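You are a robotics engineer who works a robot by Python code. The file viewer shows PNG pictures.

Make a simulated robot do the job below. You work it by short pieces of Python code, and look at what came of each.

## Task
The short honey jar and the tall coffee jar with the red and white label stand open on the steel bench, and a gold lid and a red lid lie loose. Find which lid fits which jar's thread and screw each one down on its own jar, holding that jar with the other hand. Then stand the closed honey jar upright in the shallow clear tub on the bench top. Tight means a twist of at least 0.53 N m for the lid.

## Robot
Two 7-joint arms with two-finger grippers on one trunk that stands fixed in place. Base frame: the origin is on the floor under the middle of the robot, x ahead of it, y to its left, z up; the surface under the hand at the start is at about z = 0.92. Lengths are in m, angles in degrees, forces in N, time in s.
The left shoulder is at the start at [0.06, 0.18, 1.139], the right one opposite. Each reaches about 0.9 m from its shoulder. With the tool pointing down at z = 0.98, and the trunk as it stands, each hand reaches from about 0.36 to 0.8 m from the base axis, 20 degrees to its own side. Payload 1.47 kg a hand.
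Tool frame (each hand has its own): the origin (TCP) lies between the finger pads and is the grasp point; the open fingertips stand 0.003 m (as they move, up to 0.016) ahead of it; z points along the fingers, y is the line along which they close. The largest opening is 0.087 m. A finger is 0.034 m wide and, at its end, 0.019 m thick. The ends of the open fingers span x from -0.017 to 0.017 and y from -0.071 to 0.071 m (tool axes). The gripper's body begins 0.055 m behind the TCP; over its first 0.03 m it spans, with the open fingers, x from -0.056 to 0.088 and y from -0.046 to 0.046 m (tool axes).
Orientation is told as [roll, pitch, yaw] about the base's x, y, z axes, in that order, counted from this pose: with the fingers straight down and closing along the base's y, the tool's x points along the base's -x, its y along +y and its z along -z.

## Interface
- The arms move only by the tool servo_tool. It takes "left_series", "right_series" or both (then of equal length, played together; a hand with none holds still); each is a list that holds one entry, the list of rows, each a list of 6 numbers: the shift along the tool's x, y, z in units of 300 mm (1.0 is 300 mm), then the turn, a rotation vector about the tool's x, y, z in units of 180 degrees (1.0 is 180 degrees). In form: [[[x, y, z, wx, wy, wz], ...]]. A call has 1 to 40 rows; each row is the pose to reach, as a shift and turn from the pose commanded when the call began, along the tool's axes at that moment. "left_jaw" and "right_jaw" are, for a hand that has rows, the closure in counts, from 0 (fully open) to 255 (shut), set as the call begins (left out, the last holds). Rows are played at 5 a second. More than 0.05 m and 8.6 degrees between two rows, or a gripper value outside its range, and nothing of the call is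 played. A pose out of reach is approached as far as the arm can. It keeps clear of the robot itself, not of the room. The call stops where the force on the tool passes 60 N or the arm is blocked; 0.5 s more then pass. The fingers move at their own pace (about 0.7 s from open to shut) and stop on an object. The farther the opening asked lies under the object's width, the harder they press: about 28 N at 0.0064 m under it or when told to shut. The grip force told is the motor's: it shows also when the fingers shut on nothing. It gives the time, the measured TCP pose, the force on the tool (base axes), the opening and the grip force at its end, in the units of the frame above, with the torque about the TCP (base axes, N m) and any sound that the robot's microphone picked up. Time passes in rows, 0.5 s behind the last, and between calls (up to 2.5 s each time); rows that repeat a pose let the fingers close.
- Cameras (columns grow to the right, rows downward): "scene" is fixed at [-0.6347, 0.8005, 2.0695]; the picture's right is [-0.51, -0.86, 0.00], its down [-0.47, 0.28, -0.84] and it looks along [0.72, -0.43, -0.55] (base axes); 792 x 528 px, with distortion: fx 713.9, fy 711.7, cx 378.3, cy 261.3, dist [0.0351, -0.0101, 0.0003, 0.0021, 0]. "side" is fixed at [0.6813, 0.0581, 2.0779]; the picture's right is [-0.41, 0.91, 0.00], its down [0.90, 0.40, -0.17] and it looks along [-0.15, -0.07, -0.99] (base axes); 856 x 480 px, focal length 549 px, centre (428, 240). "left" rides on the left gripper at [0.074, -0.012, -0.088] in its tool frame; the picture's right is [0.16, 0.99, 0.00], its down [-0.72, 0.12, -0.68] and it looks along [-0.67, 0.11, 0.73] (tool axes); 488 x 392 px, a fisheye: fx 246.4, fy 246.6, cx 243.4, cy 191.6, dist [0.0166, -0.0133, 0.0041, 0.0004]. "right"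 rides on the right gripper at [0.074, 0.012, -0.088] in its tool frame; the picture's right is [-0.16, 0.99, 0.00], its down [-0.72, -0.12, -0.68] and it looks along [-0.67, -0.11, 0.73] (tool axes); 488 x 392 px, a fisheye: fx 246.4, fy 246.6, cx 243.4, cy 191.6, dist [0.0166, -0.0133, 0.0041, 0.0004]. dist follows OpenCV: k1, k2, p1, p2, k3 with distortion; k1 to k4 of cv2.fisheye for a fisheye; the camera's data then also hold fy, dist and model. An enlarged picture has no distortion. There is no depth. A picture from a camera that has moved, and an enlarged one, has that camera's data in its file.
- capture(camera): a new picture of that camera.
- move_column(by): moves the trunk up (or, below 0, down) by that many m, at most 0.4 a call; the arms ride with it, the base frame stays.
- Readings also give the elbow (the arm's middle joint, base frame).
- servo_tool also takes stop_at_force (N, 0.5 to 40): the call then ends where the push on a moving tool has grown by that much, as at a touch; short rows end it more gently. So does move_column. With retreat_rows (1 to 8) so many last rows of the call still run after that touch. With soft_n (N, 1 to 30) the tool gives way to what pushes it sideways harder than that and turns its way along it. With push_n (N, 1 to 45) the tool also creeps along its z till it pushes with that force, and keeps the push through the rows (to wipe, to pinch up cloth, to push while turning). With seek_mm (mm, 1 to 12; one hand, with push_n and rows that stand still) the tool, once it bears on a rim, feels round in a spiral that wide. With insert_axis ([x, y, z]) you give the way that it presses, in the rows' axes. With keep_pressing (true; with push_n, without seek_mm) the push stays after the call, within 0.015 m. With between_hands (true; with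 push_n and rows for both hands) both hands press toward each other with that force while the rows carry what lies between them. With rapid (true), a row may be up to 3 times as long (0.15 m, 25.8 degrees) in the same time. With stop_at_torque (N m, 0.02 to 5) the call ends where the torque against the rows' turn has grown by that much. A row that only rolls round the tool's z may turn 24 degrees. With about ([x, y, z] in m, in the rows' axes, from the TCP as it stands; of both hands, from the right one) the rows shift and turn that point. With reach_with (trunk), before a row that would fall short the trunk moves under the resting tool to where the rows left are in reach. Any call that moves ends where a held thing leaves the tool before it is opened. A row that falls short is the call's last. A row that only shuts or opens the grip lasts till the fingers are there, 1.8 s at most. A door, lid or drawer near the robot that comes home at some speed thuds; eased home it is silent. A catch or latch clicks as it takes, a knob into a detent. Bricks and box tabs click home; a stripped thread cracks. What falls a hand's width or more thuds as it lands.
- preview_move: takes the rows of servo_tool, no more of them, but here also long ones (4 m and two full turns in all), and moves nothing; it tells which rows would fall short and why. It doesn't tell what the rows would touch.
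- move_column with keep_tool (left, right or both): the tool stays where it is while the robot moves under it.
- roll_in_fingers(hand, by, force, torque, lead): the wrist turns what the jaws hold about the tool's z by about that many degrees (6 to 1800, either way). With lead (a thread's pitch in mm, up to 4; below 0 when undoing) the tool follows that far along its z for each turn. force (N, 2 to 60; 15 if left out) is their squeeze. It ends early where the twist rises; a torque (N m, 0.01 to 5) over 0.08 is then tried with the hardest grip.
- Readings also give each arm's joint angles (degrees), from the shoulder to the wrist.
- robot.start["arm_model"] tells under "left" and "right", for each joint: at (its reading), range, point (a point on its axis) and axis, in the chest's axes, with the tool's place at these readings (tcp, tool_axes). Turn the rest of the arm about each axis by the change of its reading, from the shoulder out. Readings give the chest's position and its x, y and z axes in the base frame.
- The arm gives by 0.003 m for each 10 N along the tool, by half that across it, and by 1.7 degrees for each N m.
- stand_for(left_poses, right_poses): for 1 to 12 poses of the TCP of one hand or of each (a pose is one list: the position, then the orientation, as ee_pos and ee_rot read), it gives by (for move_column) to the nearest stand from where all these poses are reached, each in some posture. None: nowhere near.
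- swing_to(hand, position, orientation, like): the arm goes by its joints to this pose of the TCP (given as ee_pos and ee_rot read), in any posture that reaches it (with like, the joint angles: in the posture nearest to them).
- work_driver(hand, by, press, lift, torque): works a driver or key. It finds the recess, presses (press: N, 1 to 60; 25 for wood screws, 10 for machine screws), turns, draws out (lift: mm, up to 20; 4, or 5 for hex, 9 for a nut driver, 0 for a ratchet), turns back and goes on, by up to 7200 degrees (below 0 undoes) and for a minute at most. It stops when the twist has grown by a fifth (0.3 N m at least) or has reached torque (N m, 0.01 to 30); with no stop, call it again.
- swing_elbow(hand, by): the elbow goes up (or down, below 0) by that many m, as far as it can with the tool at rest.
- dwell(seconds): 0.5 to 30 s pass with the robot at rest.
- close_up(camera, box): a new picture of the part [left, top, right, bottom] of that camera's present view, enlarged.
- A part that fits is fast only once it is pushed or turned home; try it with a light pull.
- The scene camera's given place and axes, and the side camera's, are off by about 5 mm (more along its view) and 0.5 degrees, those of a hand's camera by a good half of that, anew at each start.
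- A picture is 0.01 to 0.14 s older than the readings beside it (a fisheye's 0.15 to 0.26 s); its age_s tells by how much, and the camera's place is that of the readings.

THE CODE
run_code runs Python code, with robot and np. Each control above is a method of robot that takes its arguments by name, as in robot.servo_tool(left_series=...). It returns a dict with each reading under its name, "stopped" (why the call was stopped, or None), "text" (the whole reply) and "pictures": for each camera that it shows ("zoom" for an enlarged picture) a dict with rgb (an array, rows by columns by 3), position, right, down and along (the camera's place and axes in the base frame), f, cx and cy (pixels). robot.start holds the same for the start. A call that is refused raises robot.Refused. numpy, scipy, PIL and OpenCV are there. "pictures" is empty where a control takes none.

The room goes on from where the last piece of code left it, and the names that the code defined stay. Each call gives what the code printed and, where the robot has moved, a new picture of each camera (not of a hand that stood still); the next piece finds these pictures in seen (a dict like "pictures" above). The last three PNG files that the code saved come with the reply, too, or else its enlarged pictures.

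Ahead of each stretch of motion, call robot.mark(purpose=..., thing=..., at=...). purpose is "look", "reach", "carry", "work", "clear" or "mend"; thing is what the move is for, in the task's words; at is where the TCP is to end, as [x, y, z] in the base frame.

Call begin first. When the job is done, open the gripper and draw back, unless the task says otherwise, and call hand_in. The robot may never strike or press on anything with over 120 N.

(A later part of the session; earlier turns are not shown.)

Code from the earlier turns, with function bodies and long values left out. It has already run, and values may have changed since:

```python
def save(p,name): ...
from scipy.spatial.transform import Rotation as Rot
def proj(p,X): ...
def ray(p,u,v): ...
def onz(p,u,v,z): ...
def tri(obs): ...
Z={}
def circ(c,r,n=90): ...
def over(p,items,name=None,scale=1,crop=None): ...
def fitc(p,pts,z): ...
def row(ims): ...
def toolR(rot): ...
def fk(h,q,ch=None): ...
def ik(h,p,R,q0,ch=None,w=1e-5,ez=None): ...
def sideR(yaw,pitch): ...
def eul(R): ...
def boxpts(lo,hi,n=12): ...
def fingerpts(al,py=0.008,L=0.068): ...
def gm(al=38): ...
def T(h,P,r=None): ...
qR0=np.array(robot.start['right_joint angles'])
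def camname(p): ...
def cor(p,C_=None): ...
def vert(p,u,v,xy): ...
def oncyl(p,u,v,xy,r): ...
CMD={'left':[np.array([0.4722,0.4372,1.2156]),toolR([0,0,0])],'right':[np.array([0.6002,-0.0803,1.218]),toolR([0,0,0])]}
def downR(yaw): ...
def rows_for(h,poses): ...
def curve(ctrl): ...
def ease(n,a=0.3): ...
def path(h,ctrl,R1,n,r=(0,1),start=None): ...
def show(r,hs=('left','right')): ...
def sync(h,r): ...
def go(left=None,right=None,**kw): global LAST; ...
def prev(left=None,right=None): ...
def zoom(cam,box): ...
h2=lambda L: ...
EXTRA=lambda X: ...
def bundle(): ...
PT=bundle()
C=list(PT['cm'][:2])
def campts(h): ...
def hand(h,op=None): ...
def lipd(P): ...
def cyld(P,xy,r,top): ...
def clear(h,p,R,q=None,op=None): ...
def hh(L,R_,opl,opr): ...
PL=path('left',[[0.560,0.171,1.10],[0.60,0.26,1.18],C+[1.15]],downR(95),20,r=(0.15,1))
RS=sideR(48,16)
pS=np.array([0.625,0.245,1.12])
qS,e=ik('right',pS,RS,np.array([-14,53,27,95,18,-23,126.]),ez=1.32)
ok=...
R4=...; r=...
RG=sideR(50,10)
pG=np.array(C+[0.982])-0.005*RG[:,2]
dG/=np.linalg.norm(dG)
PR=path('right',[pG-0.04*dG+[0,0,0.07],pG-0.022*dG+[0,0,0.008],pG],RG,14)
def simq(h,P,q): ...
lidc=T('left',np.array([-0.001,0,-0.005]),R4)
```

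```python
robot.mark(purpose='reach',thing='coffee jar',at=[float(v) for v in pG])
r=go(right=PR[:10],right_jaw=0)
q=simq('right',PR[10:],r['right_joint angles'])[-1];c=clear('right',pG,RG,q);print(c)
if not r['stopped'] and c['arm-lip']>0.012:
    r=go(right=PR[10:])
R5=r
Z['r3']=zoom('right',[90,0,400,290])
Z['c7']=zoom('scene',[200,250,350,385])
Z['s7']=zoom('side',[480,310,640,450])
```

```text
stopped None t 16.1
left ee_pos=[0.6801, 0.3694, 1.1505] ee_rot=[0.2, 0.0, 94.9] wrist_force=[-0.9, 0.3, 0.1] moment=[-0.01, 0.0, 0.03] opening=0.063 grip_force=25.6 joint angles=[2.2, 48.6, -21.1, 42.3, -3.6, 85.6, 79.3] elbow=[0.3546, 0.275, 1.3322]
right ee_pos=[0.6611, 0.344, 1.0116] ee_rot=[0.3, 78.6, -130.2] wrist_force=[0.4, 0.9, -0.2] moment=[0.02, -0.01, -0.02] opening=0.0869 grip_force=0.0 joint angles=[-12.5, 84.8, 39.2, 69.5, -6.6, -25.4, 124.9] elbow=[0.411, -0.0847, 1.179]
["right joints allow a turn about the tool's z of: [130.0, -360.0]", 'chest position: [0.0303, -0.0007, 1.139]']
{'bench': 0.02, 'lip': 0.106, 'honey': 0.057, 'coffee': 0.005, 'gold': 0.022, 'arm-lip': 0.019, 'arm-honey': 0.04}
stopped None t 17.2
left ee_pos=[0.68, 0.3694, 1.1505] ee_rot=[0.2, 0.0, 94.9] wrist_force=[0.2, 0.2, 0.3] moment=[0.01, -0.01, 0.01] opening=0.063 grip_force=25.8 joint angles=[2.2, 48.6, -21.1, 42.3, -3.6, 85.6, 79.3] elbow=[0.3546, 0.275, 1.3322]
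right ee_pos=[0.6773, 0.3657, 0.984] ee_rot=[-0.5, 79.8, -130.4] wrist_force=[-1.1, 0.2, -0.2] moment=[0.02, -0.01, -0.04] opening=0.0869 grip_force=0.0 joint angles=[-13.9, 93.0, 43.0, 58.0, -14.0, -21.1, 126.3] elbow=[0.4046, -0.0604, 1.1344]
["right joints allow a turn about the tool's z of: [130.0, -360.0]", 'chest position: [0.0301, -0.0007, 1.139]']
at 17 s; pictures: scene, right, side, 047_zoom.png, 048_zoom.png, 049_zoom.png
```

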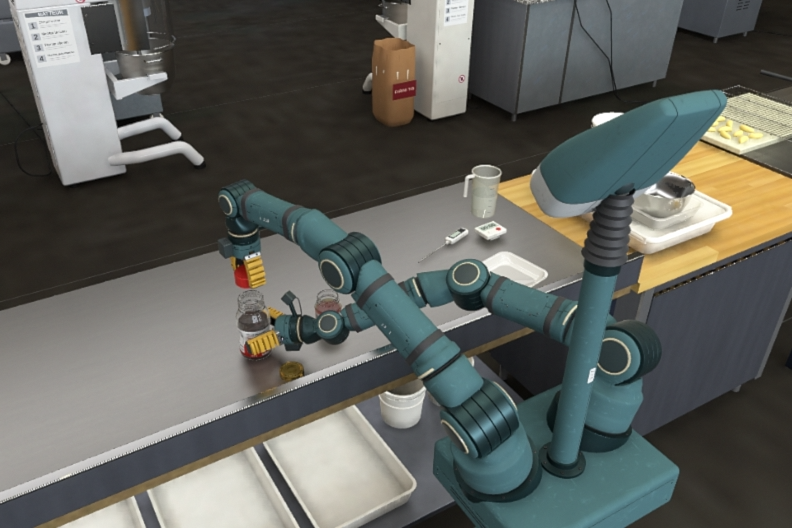

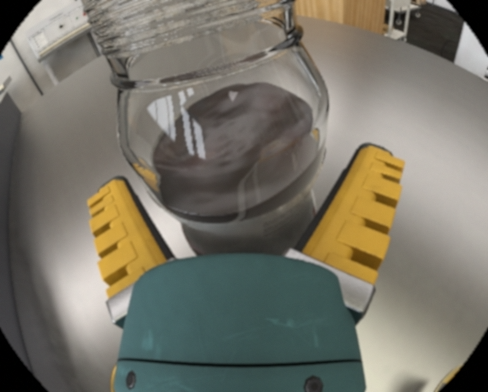

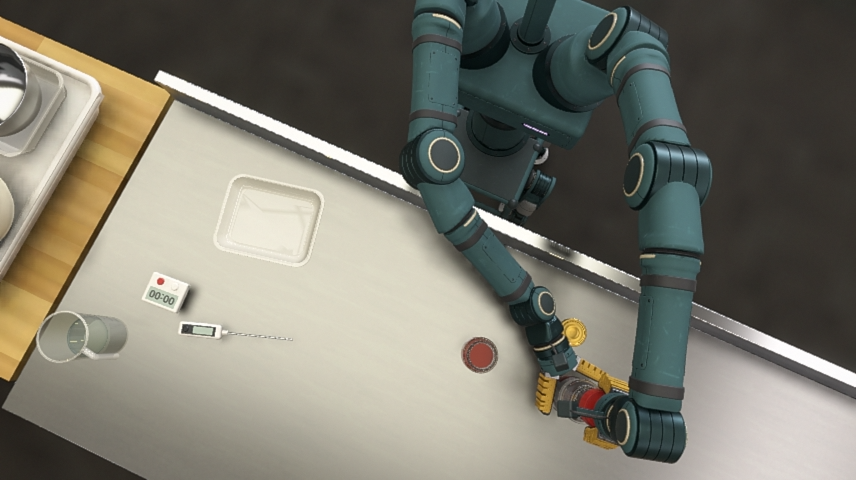

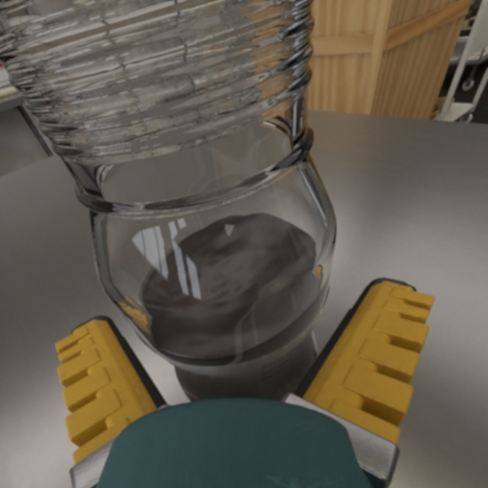

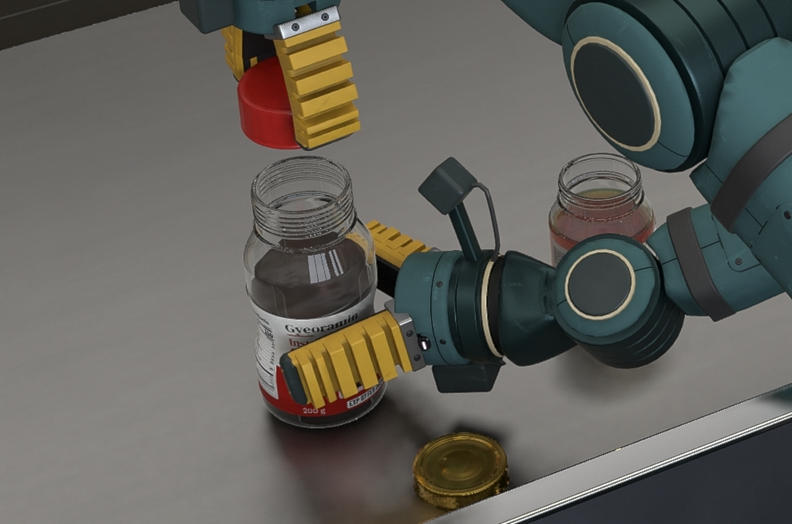

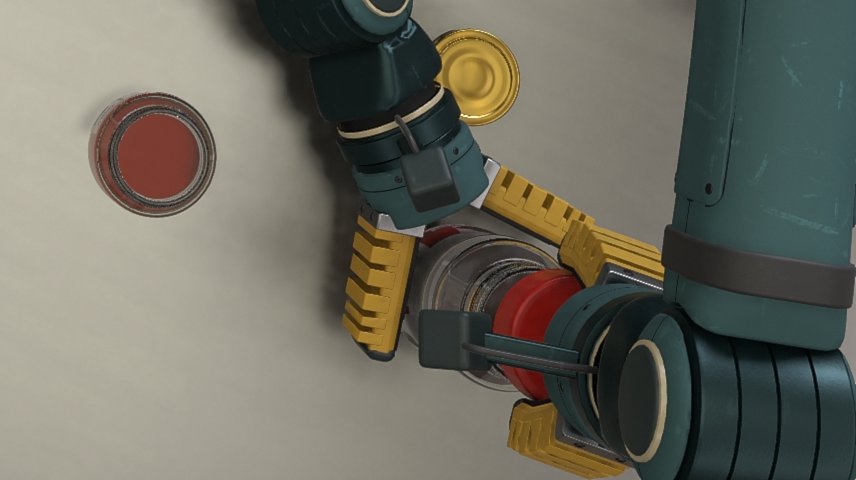

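```python
p=pG+np.array([-0.0005,0.0006,0])+0.0015*dG
r=go(right=[(p,RG)]*4,right_jaw=255);R6=r
Z['r4']=zoom('right',[90,0,400,290])
Z['c8']=zoom('scene',[190,250,322,338])
Z['l8']=zoom('left',[160,20,320,180])
Z['s8']=zoom('side',[520,350,662,440])
lidc=T('left',np.array([-0.001,0,-0.005]),R6)
it=[circ(PT['cm'],0.03),circ(lidc,0.0313),circ(lidc-[0,0,0.026],0.0318)]
over(cor(Z['c8']),it,'a.png',2,(200,0,600,524));over(cor(Z['l8']),it,'b.png',2);over(cor(Z['s8']),it,'c.png',2,(50,0,650,480));
```

```text
stopped None t 19.3
left ee_pos=[0.6804, 0.3695, 1.1501] ee_rot=[0.2, 0.0, 94.9] wrist_force=[0.6, -0.4, -0.5] moment=[0.03, -0.03, 0.01] opening=0.063 grip_force=25.8 joint angles=[2.2, 48.6, -21.1, 42.0, -3.6, 85.9, 79.3] elbow=[0.3528, 0.2781, 1.3331]
right ee_pos=[0.6782, 0.3667, 0.9839] ee_rot=[-0.6, 79.7, -130.5] wrist_force=[-0.2, -0.6, 0.5] moment=[0.02, 0.01, -0.02] opening=0.0701 grip_force=26.0 joint angles=[-14.5, 92.8, 42.0, 57.5, -14.3, -21.0, 127.9] elbow=[0.4068, -0.0554, 1.1353]
["right joints allow a turn about the tool's z of: [130.0, -360.0]", 'chest position: [0.0302, 0.0003, 1.138]']
at 19 s; pictures: scene, right, side, a.png, b.png, c.png
```

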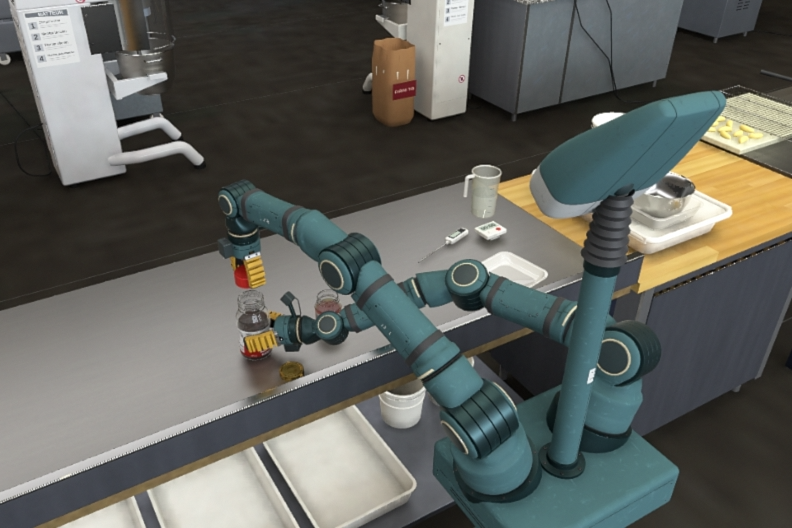

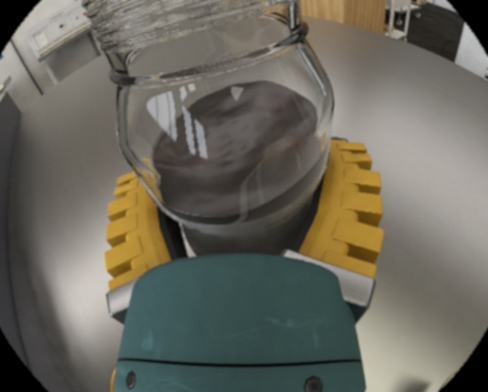

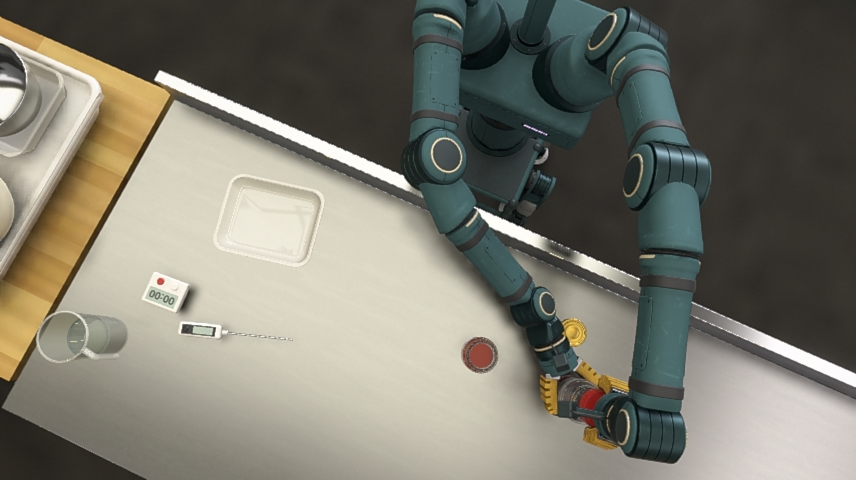

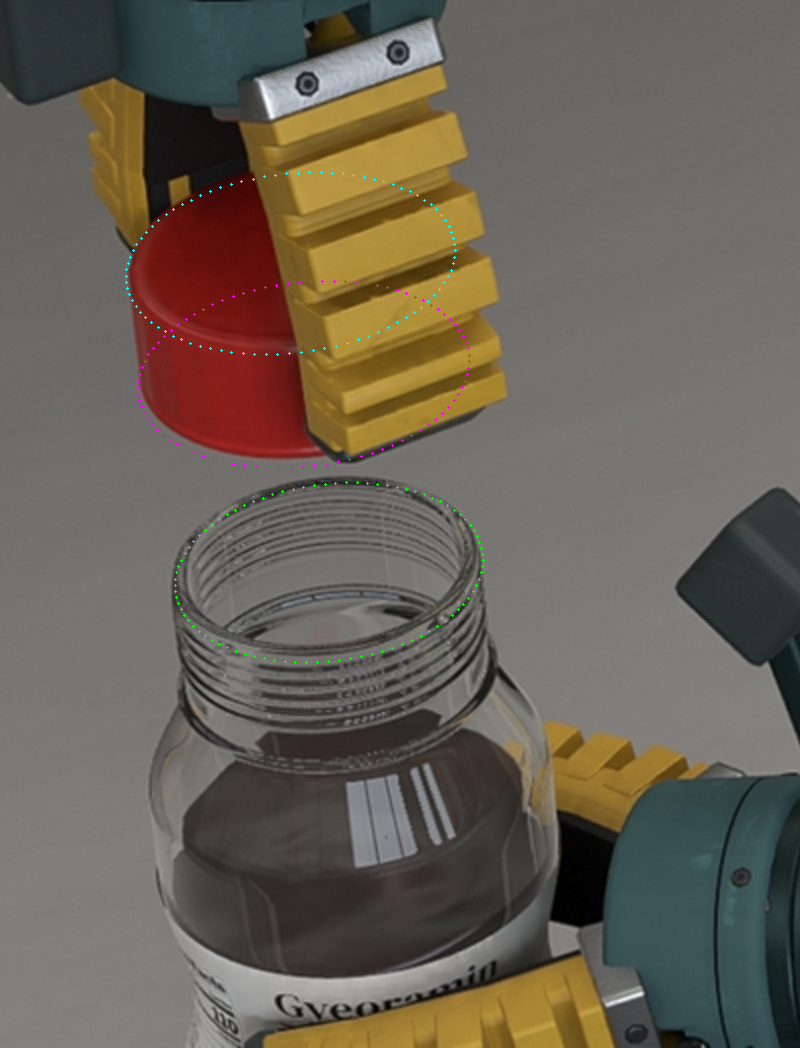

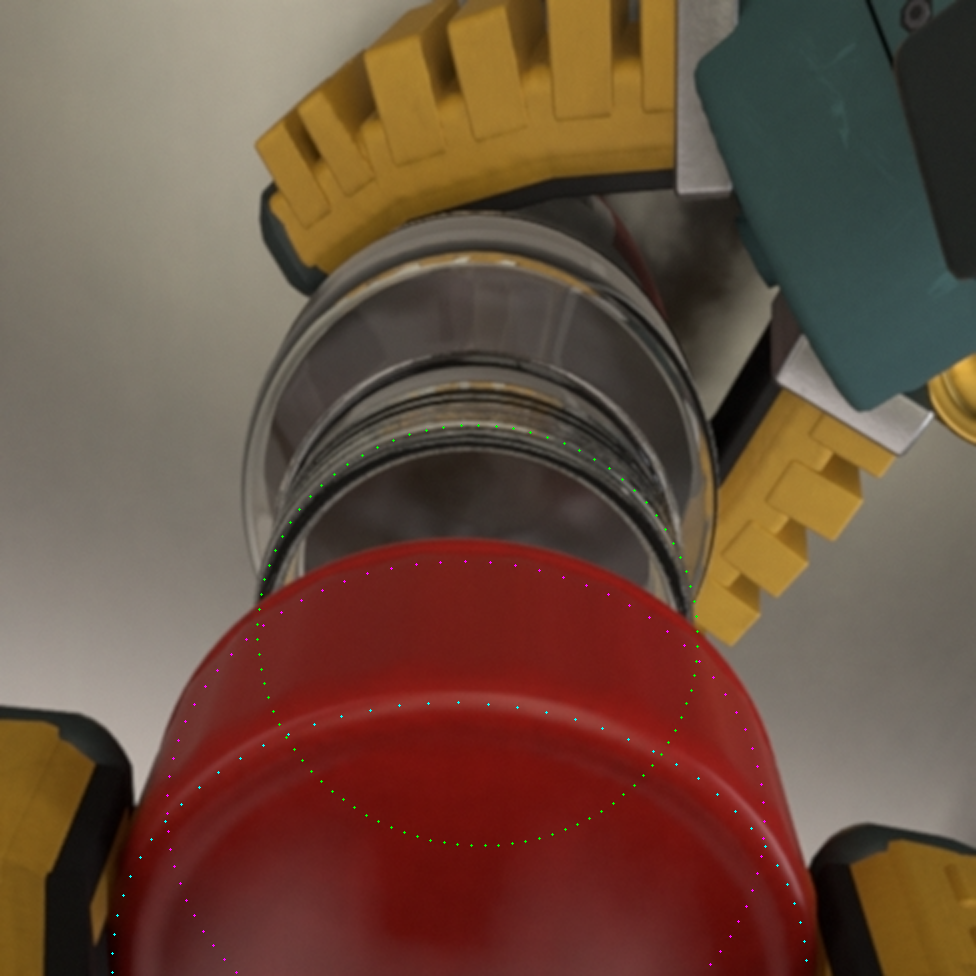

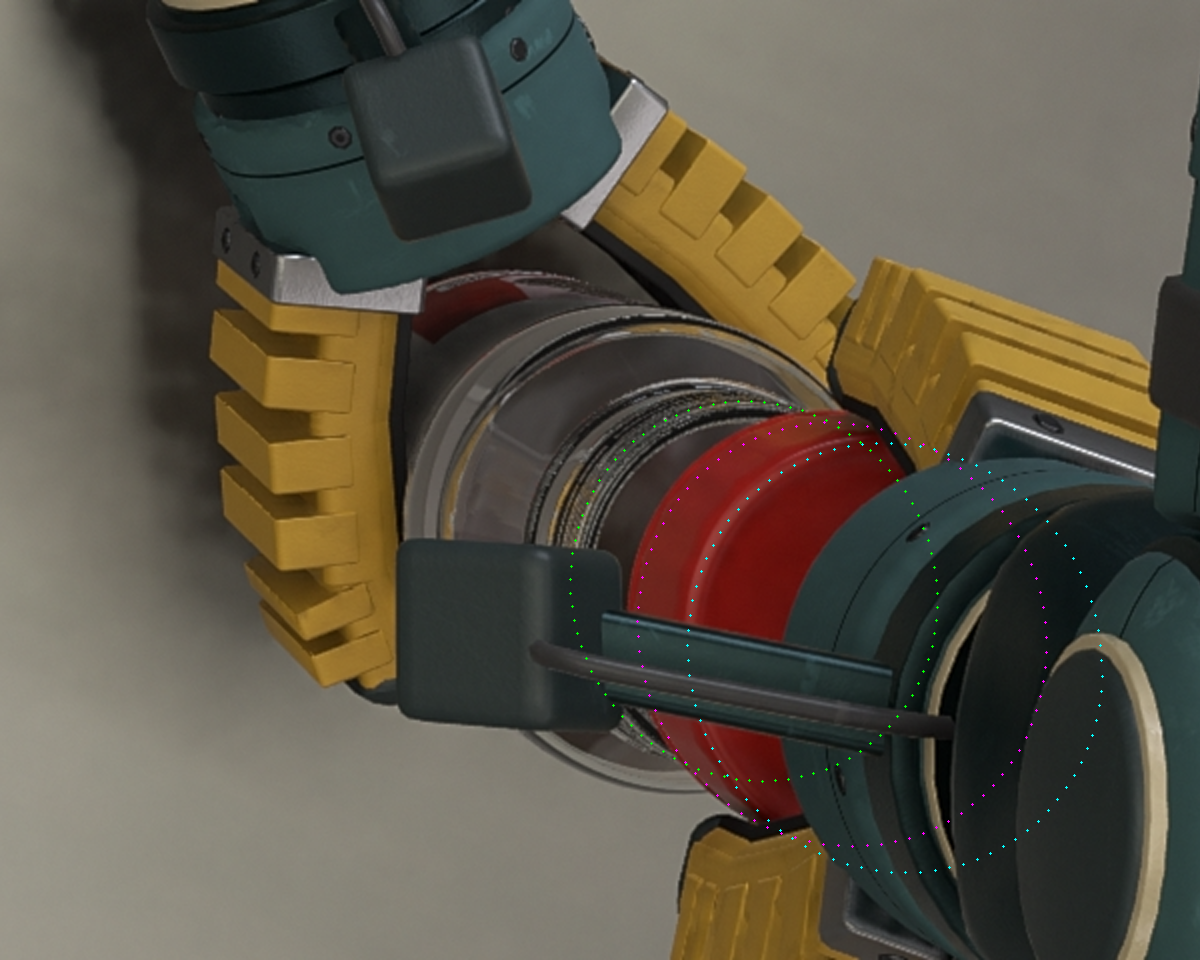

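```python
robot.mark(purpose='carry',thing='red lid',at=[0.680,0.370,1.088])
CMD['left']=[np.array([0.6802,0.3694,1.1503]),toolR([0.2,0,94.9])]
r=go(left=path('left',[[0.6803,0.3701,1.111]],downR(95),4))
p0=CMD['left'][0];dxy=np.array([0.6803,0.3702])-r['left_ee_pos'][:2];print(dxy)
r=go(left=[(p0-[0,0,0.003*i],downR(95)) for i in range(1,13)],stop_at_force=4);R7=r
Z['c9']=zoom('scene',[190,265,322,353])
Z['r5']=zoom('right',[40,0,400,200])
```

```text
stopped None t 20.7
left ee_pos=[0.6813, 0.3692, 1.1101] ee_rot=[0.2, 0.0, 94.9] wrist_force=[0.1, -0.9, 0.4] moment=[-0.01, -0.05, 0.01] opening=0.063 grip_force=25.6 joint angles=[2.5, 49.0, -21.1, 48.0, -3.5, 79.4, 79.4] elbow=[0.3576, 0.2792, 1.3293]
right ee_pos=[0.6772, 0.3688, 0.984] ee_rot=[-0.5, 79.8, -130.4] wrist_force=[0.6, 0.6, -0.7] moment=[-0.01, 0.02, 0.02] opening=0.0701 grip_force=25.9 joint angles=[-14.6, 92.7, 42.0, 57.5, -14.2, -21.0, 127.8] elbow=[0.4068, -0.0554, 1.1353]
["left joints allow a turn about the tool's z of: [270.0, -100.0]", 'chest position: [0.0303, 0.0003, 1.138]']
[-0.001  0.001]
stopped stopped in row 5 (left hand): the force on the tool changed by as much as was asked; the commanded pose now lies on the row's line, as far along as the tool got t 22.1
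left ee_pos=[0.68, 0.3689, 1.1039] ee_rot=[0.2, 0.0, 94.9] wrist_force=[-0.2, -0.2, 0.1] moment=[-0.01, -0.02, 0.0] opening=0.063 grip_force=26.1 joint angles=[2.6, 49.1, -21.1, 48.9, -3.5, 78.4, 79.4] elbow=[0.3557, 0.2773, 1.3259]
right ee_pos=[0.6782, 0.3672, 0.9835] ee_rot=[-0.3, 80.0, -130.1] wrist_force=[0.3, 1.2, 0.0] moment=[0.05, -0.06, -0.01] opening=0.0701 grip_force=25.7 joint angles=[-14.5, 93.1, 42.3, 57.2, -14.8, -21.0, 127.9] elbow=[0.4043, -0.0544, 1.1341]
["left joints allow a turn about the tool's z of: [270.0, -100.0]", 'chest position: [0.03, 0.0002, 1.138]', "stopped in row 5 (left hand): the force on the tool changed by as much as was asked; the commanded pose now lies on the row's line, as far along as the tool got"]
at 22 s; pictures: scene, left, side, 059_zoom.png, 060_zoom.png
```

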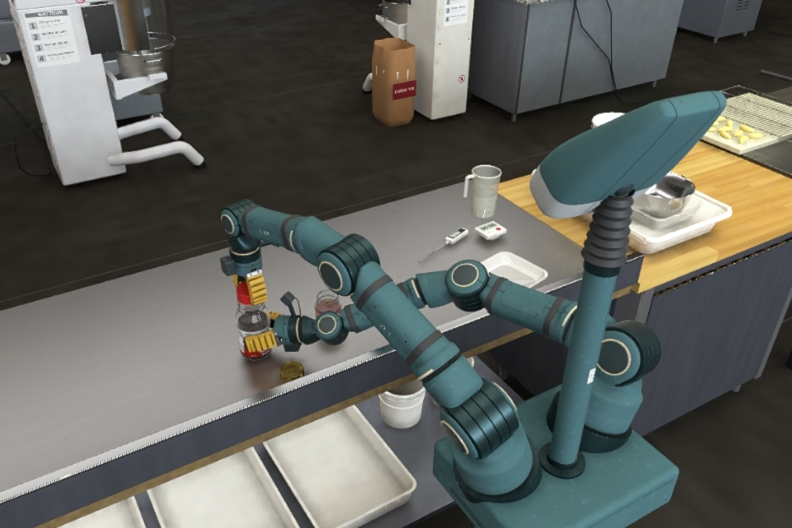

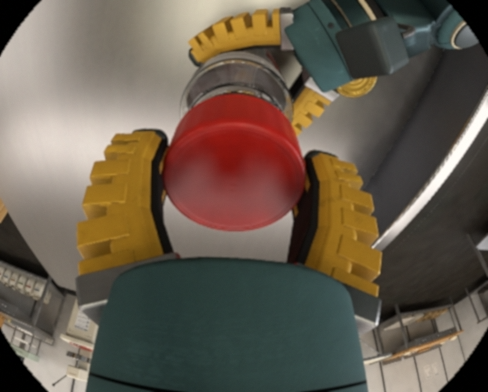

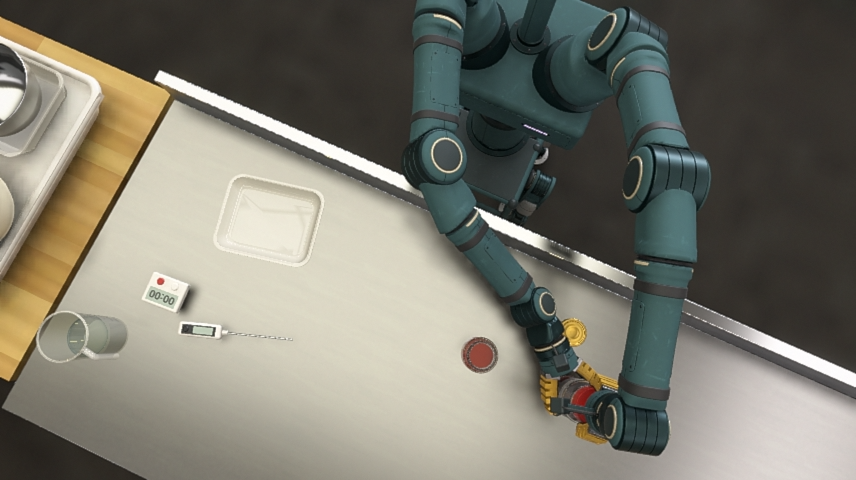

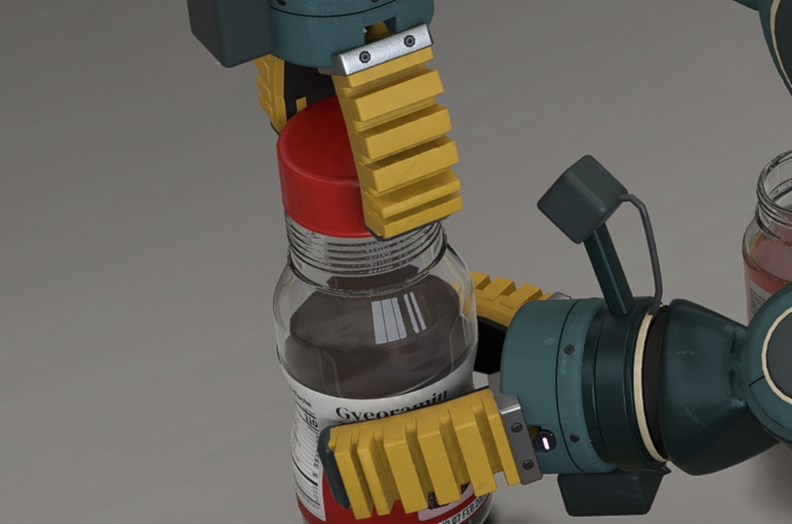

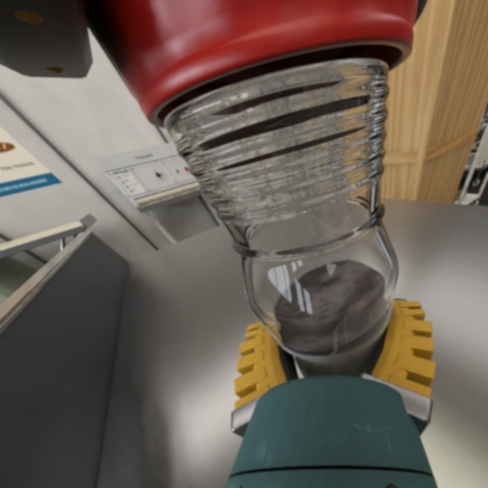

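```python
Z['r6']=zoom('right',[40,0,330,90])
Z['l9']=zoom('left',[160,50,320,170])
Z['s9']=zoom('side',[520,350,662,440])
def az(p,u,v):
    p=cor(p);d=ray(p,u,v);return np.degrees(np.arctan2(d[1],d[0]))
o=cor(Z['r5'])['position'];print(o)
for nm,a,b,rr in [('lid',(140,108),(414,38),0.0318),('neck',(166,125),(388,72),0.0295),('bead',(233,246),(385,212),0.0312)]:
    a1,a2=az(Z['r5'],*a),az(Z['r5'],*b);D=rr/np.sin(np.radians(a1-a2)/2);m=np.radians(a1+a2)/2
    print(nm,a1,a2,(a1+a2)/2,D,o[:2]+D*np.array([np.cos(m),np.sin(m)]))
print(fk('left',r['left_joint angles'],np.array(r['chest position']))[0])
lidc=T('left',np.array([0,0,-0.005]),R7)
it=[circ(PT['cm'],0.03),circ(lidc,0.0313),circ(lidc-[0,0,0.025],0.0318),circ(C+[1.056],0.0312)]
over(cor(Z['c9']),it,'a.png',3,(230,60,520,340));over(cor(Z['l9']),it,'b.png',2);over(cor(Z['r6']),[],'c.png',2);
```

```text
[0.6404 0.2974 1.076 ]
lid 82.95993246252655 33.62281092095415 58.29137169174035 0.07619166348074309 [0.6805 0.3623]
neck 80.72629676384291 37.521158669626836 59.12372771673488 0.08012684662380457 [0.6816 0.3662]
bead 82.29276543386474 36.00077048802645 59.146767960945596 0.07937407849563025 [0.6811 0.3656]
[0.6807 0.3695 1.104 ]
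at 22 s; pictures: a.png, b.png, c.png
```

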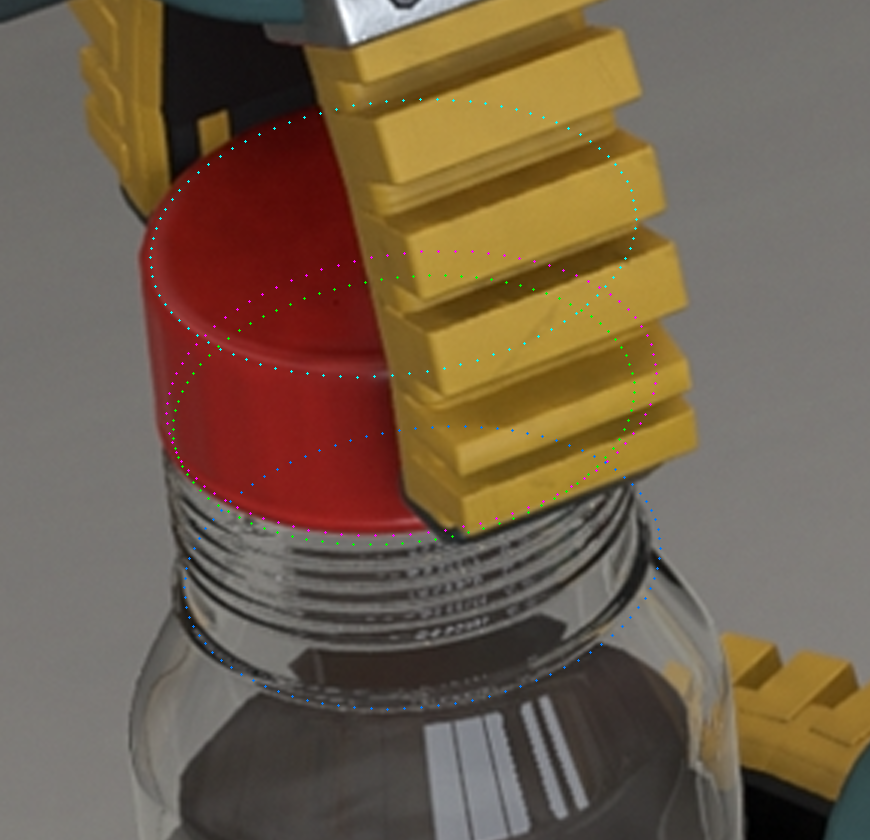

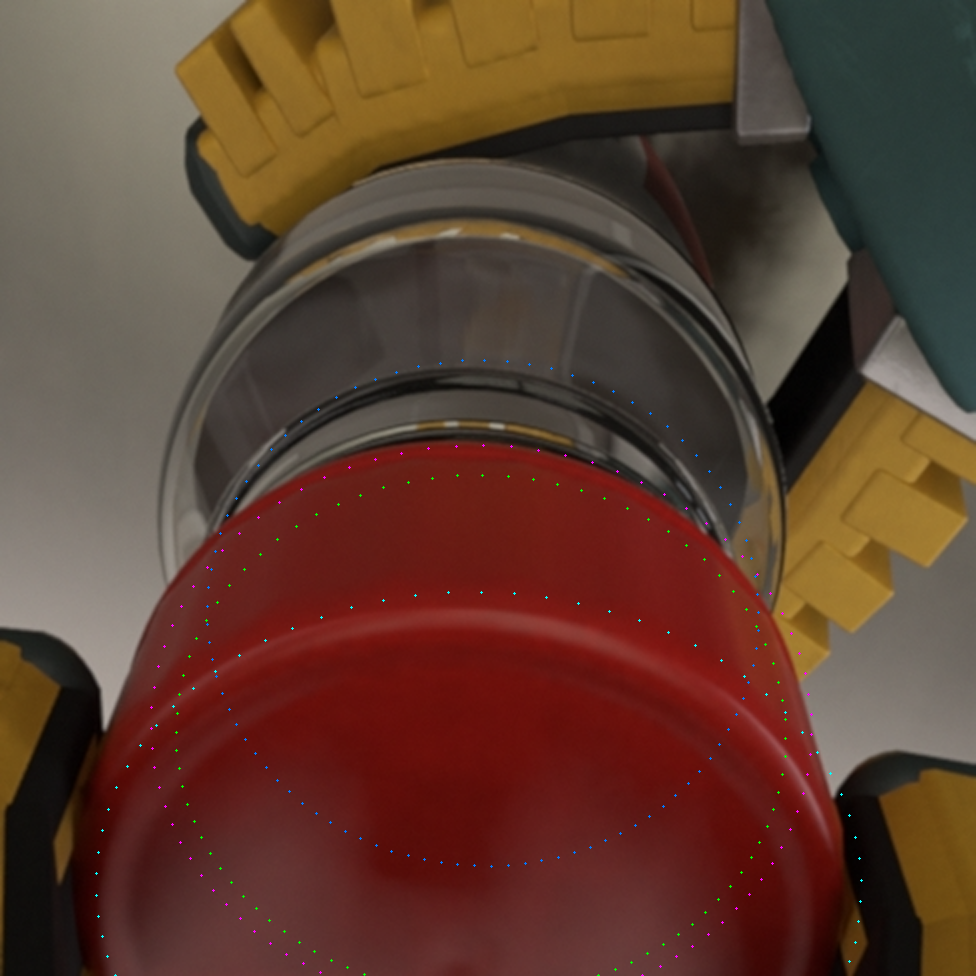

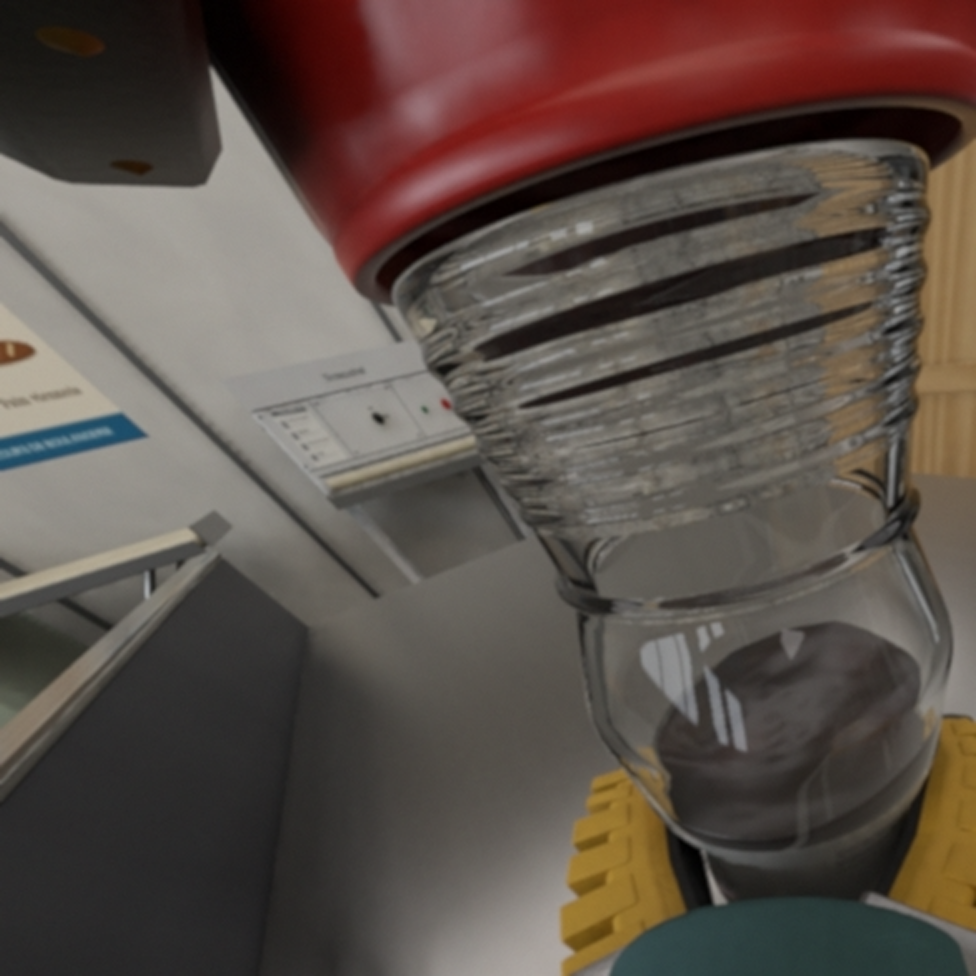

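```python
p0=CMD['left'][0]+[-0.0006,0.0015,0];R0=CMD['left'][1]
r=go(left=[(p0,R0)]+[(p0-[0,0,0.002*i],R0) for i in range(1,14)],stop_at_force=6);R8=r
print(fk('left',r['left_joint angles'],np.array(r['chest position']))[0])
Z['c9']=zoom('scene',[190,265,322,353])
Z['r5']=zoom('right',[40,0,400,200])
```

```text
stopped stopped in row 14 (left hand): the force on the tool changed by as much as was asked; the commanded pose now lies on the row's line, as far along as the tool got t 25.4
left ee_pos=[0.6816, 0.372, 1.0825] ee_rot=[0.0, 0.0, 94.7] wrist_force=[0.4, 0.1, 1.1] moment=[0.0, 0.01, 0.03] opening=0.063 grip_force=25.7 joint angles=[3.0, 49.5, -21.2, 51.4, -3.4, 75.3, 79.2] elbow=[0.3565, 0.2768, 1.3264]
right ee_pos=[0.6778, 0.3671, 0.9833] ee_rot=[-0.4, 79.9, -130.5] wrist_force=[0.4, 1.3, 0.6] moment=[0.05, 0.01, -0.01] opening=0.0707 grip_force=25.6 joint angles=[-14.6, 93.0, 42.2, 57.3, -14.5, -21.0, 127.8] elbow=[0.4028, -0.0538, 1.1335]
["left joints allow a turn about the tool's z of: [270.0, -100.0]", 'chest position: [0.0299, 0.0001, 1.138]', "stopped in row 14 (left hand): the force on the tool changed by as much as was asked; the commanded pose now lies on the row's line, as far along as the tool got"]
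[0.6798 0.3715 1.0837]
at 25 s; pictures: scene, left, side, 066_zoom.png, 067_zoom.png
```

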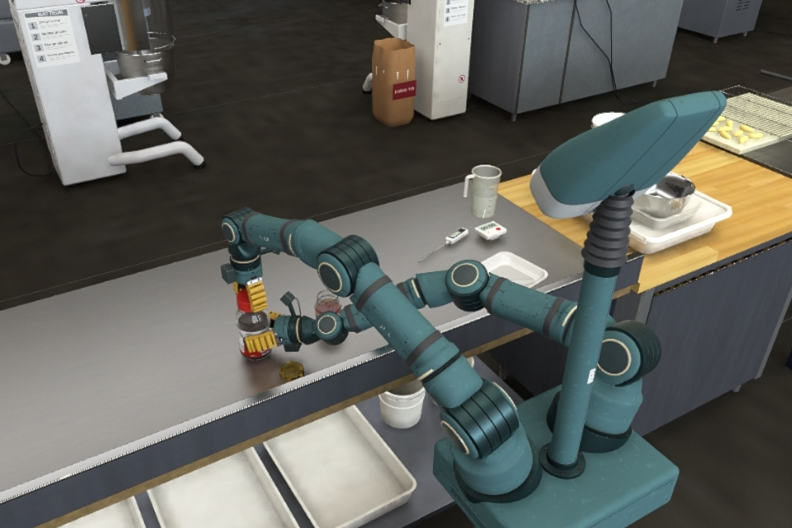

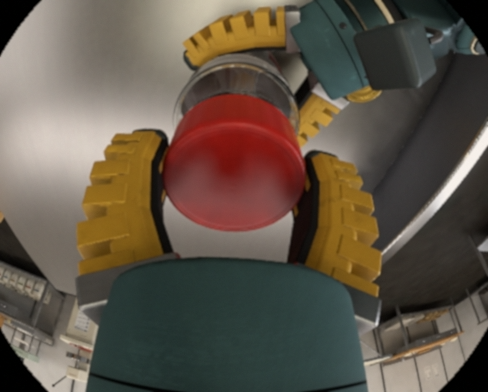

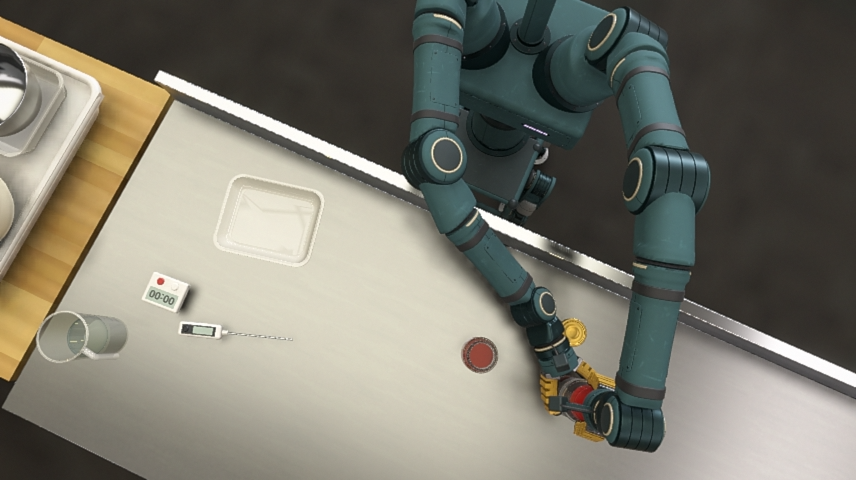

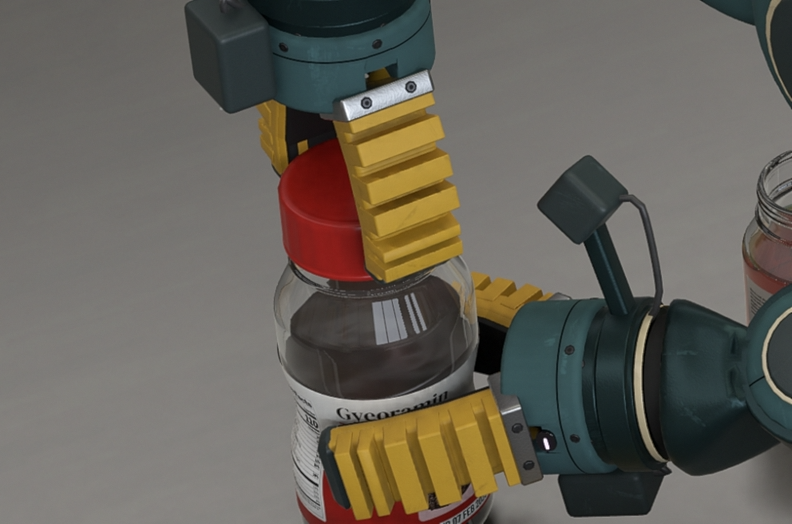

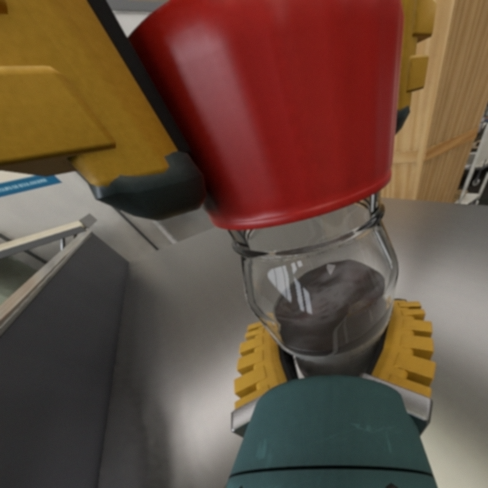

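```python
HR=hand('right',0.072);HL=hand('left',0.063)
it=[T('right',HR['cam'],r),T('right',HR['box'],r),T('left',HL['fing'],r),T('left',HL['cam'],r),T('left',HL['box'],r)]
over(cor(Z['c9']),it,'a.png',2,(150,0,700,524))
Z['s9']=zoom('side',[510,340,652,450]);over(cor(Z['s9']),it,'b.png',2,(100,0,700,480))
pR=(np.array(r['right_ee_pos']),toolR(r['right_ee_rot']))
for yaw in range(95,-170,-15): print(yaw,hh((np.array([0.6803,0.3712,1.081]),downR(yaw)),pR,0.063,0.072))
def spin(h,deg,n,dz=0):
    p0,R0=CMD[h]
    return [(p0+R0[:,2]*dz*i/n,R0@Rot.from_rotvec([0,0,np.radians(deg*i/n)]).as_matrix()) for i in range(1,n+1)]
prev(left=spin('left',240,24))
```

```text
95 (0.032, 'fing', 'cam')
80 (0.042, 'fing', 'cam')
65 (0.051, 'fing', 'cam')
50 (0.052, 'fing', 'cam')
35 (0.042, 'fing', 'cam')
20 (0.029, 'fing', 'cam')
5 (0.019, 'fing', 'cam')
-10 (0.014, 'fing', 'cam')
-25 (0.013, 'fing', 'cam')
-40 (0.015, 'fing', 'cam')
-55 (0.012, 'fing', 'cam')
-70 (0.019, 'fing', 'cam')
-85 (0.032, 'fing', 'cam')
-100 (0.042, 'fing', 'cam')
-115 (0.051, 'fing', 'cam')
-130 (0.052, 'fing', 'cam')
-145 (0.042, 'fing', 'cam')
-160 (0.029, 'fing', 'cam')
left hand would fall short: row 19, 20, 21, 22, 23 (row 19: joint 7 at its end (1 is at the shoulder); short by 0.001 m and 48.0 degrees; another posture of the arm reaches the last pose; with reach_with the robot looks for a place from which the rows are in reach)
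at 25 s; pictures: scene, side, a.png, b.png
```

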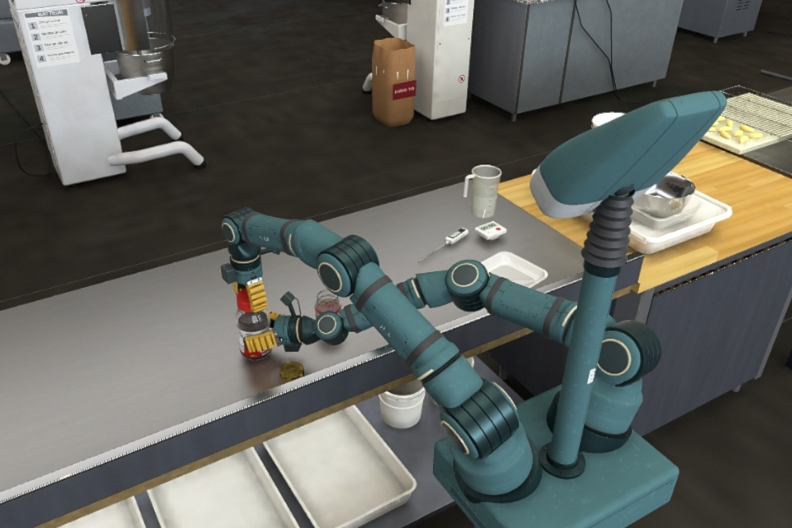

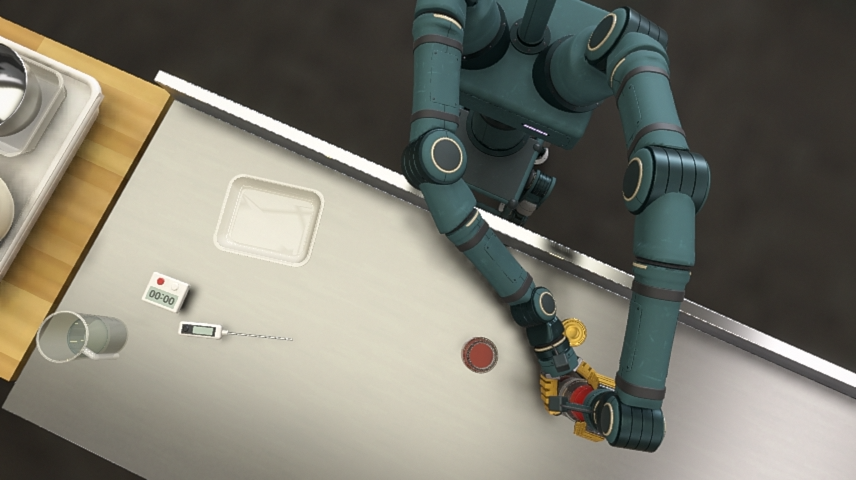

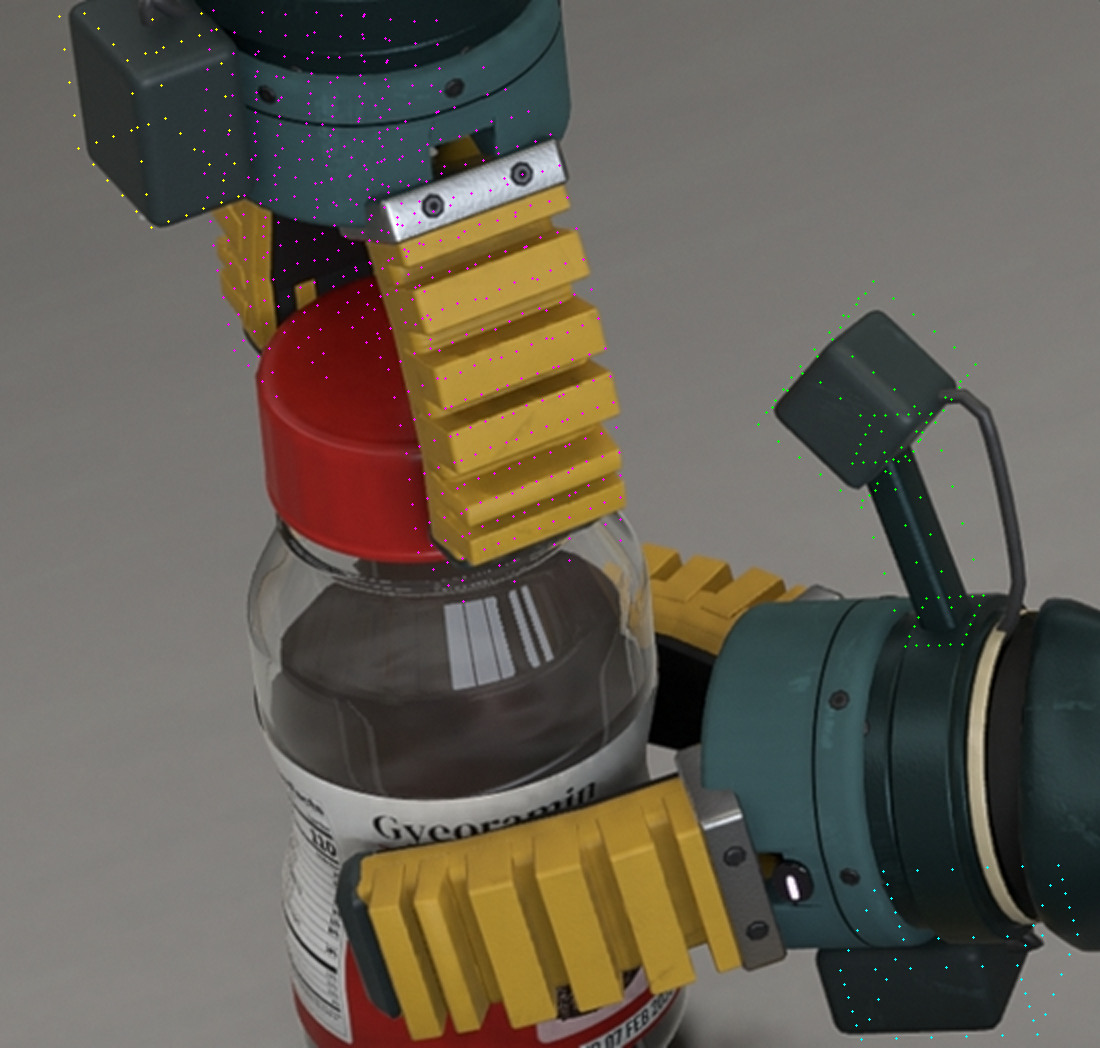

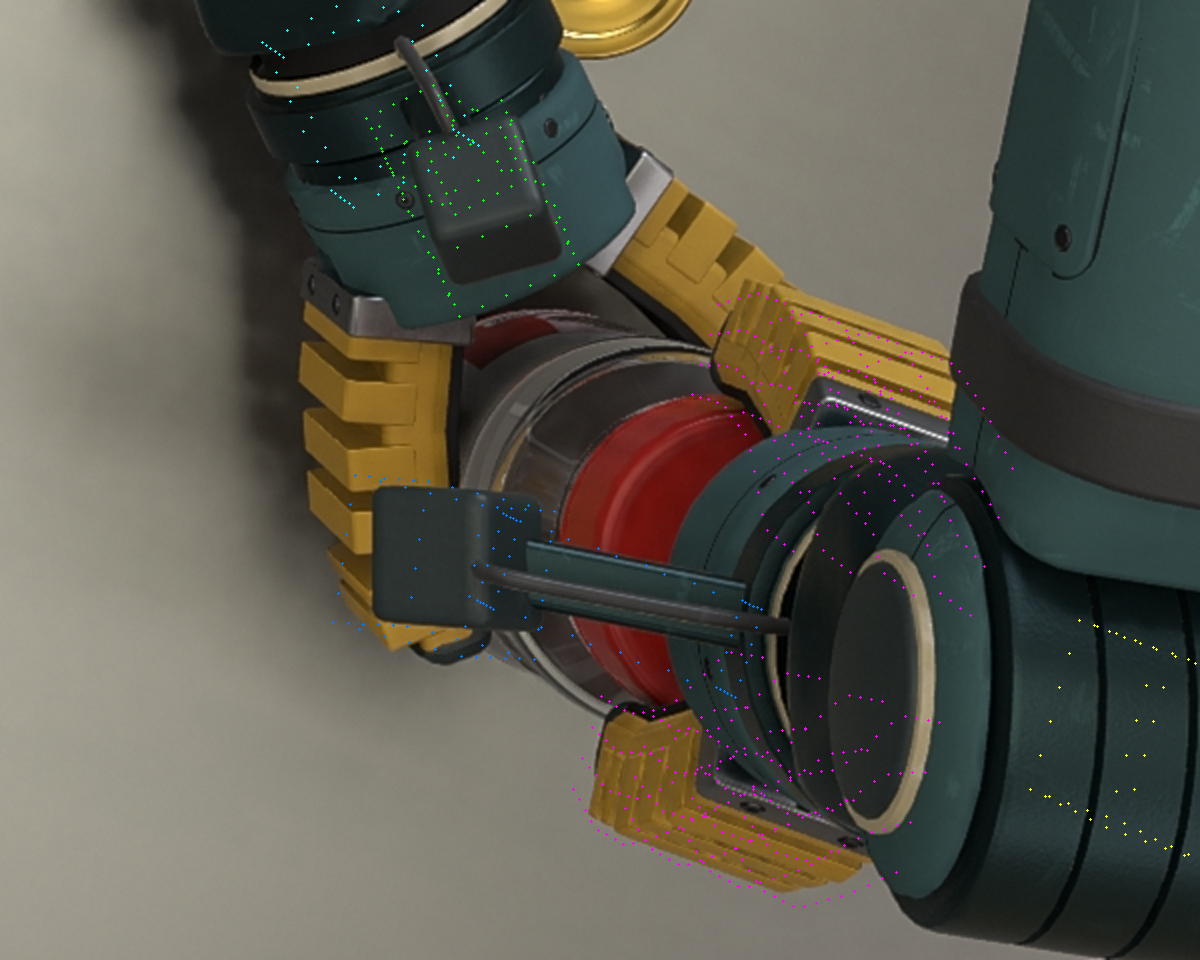

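```python
def rollrows(deg,n,dz=0): return [[[0,0,dz*i/n/0.3,0,0,deg*i/n/180] for i in range(1,n+1)]]
t=robot.preview_move(left_series=rollrows(235,20))['text'];print(t)
if 'every row' in t:
    robot.mark(purpose='work',thing='red lid on the coffee jar',at=[0.680,0.371,1.080])
    r=robot.servo_tool(left_series=rollrows(235,20),push_n=5,stop_at_torque=0.3);show(r);sync('left',r);R9=r
    print(fk('left',r['left_joint angles'],np.array(r['chest position']))[0])
    Z['c10']=zoom('scene',[190,275,322,363])
    Z['r10']=zoom('right',[40,0,400,200])
```

```text
every row is in reach
stopped None t 29.9
left ee_pos=[0.6785, 0.3712, 1.0809] ee_rot=[0.2, -0.2, -140.0] wrist_force=[-1.2, -2.8, 3.8] moment=[-0.01, 0.0, 0.07] opening=0.063 grip_force=25.4 joint angles=[20.5, 49.3, 19.1, 51.8, -34.5, 79.4, -141.9] elbow=[0.3429, 0.3375, 1.3061]
right ee_pos=[0.6781, 0.3692, 0.9828] ee_rot=[0.2, 79.7, -129.7] wrist_force=[-0.3, 1.9, -0.4] moment=[-0.08, -0.03, -0.04] opening=0.0706 grip_force=25.6 joint angles=[-14.8, 92.9, 41.8, 57.2, -14.0, -20.9, 127.7] elbow=[0.4049, -0.0554, 1.1383]
["left joints allow a turn about the tool's z of: [30.0, -340.0]", 'chest position: [0.0294, -0.0007, 1.1384]']
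[0.6795 0.37   1.0809]
at 30 s; pictures: scene, left, side, 074_zoom.png, 075_zoom.png
```

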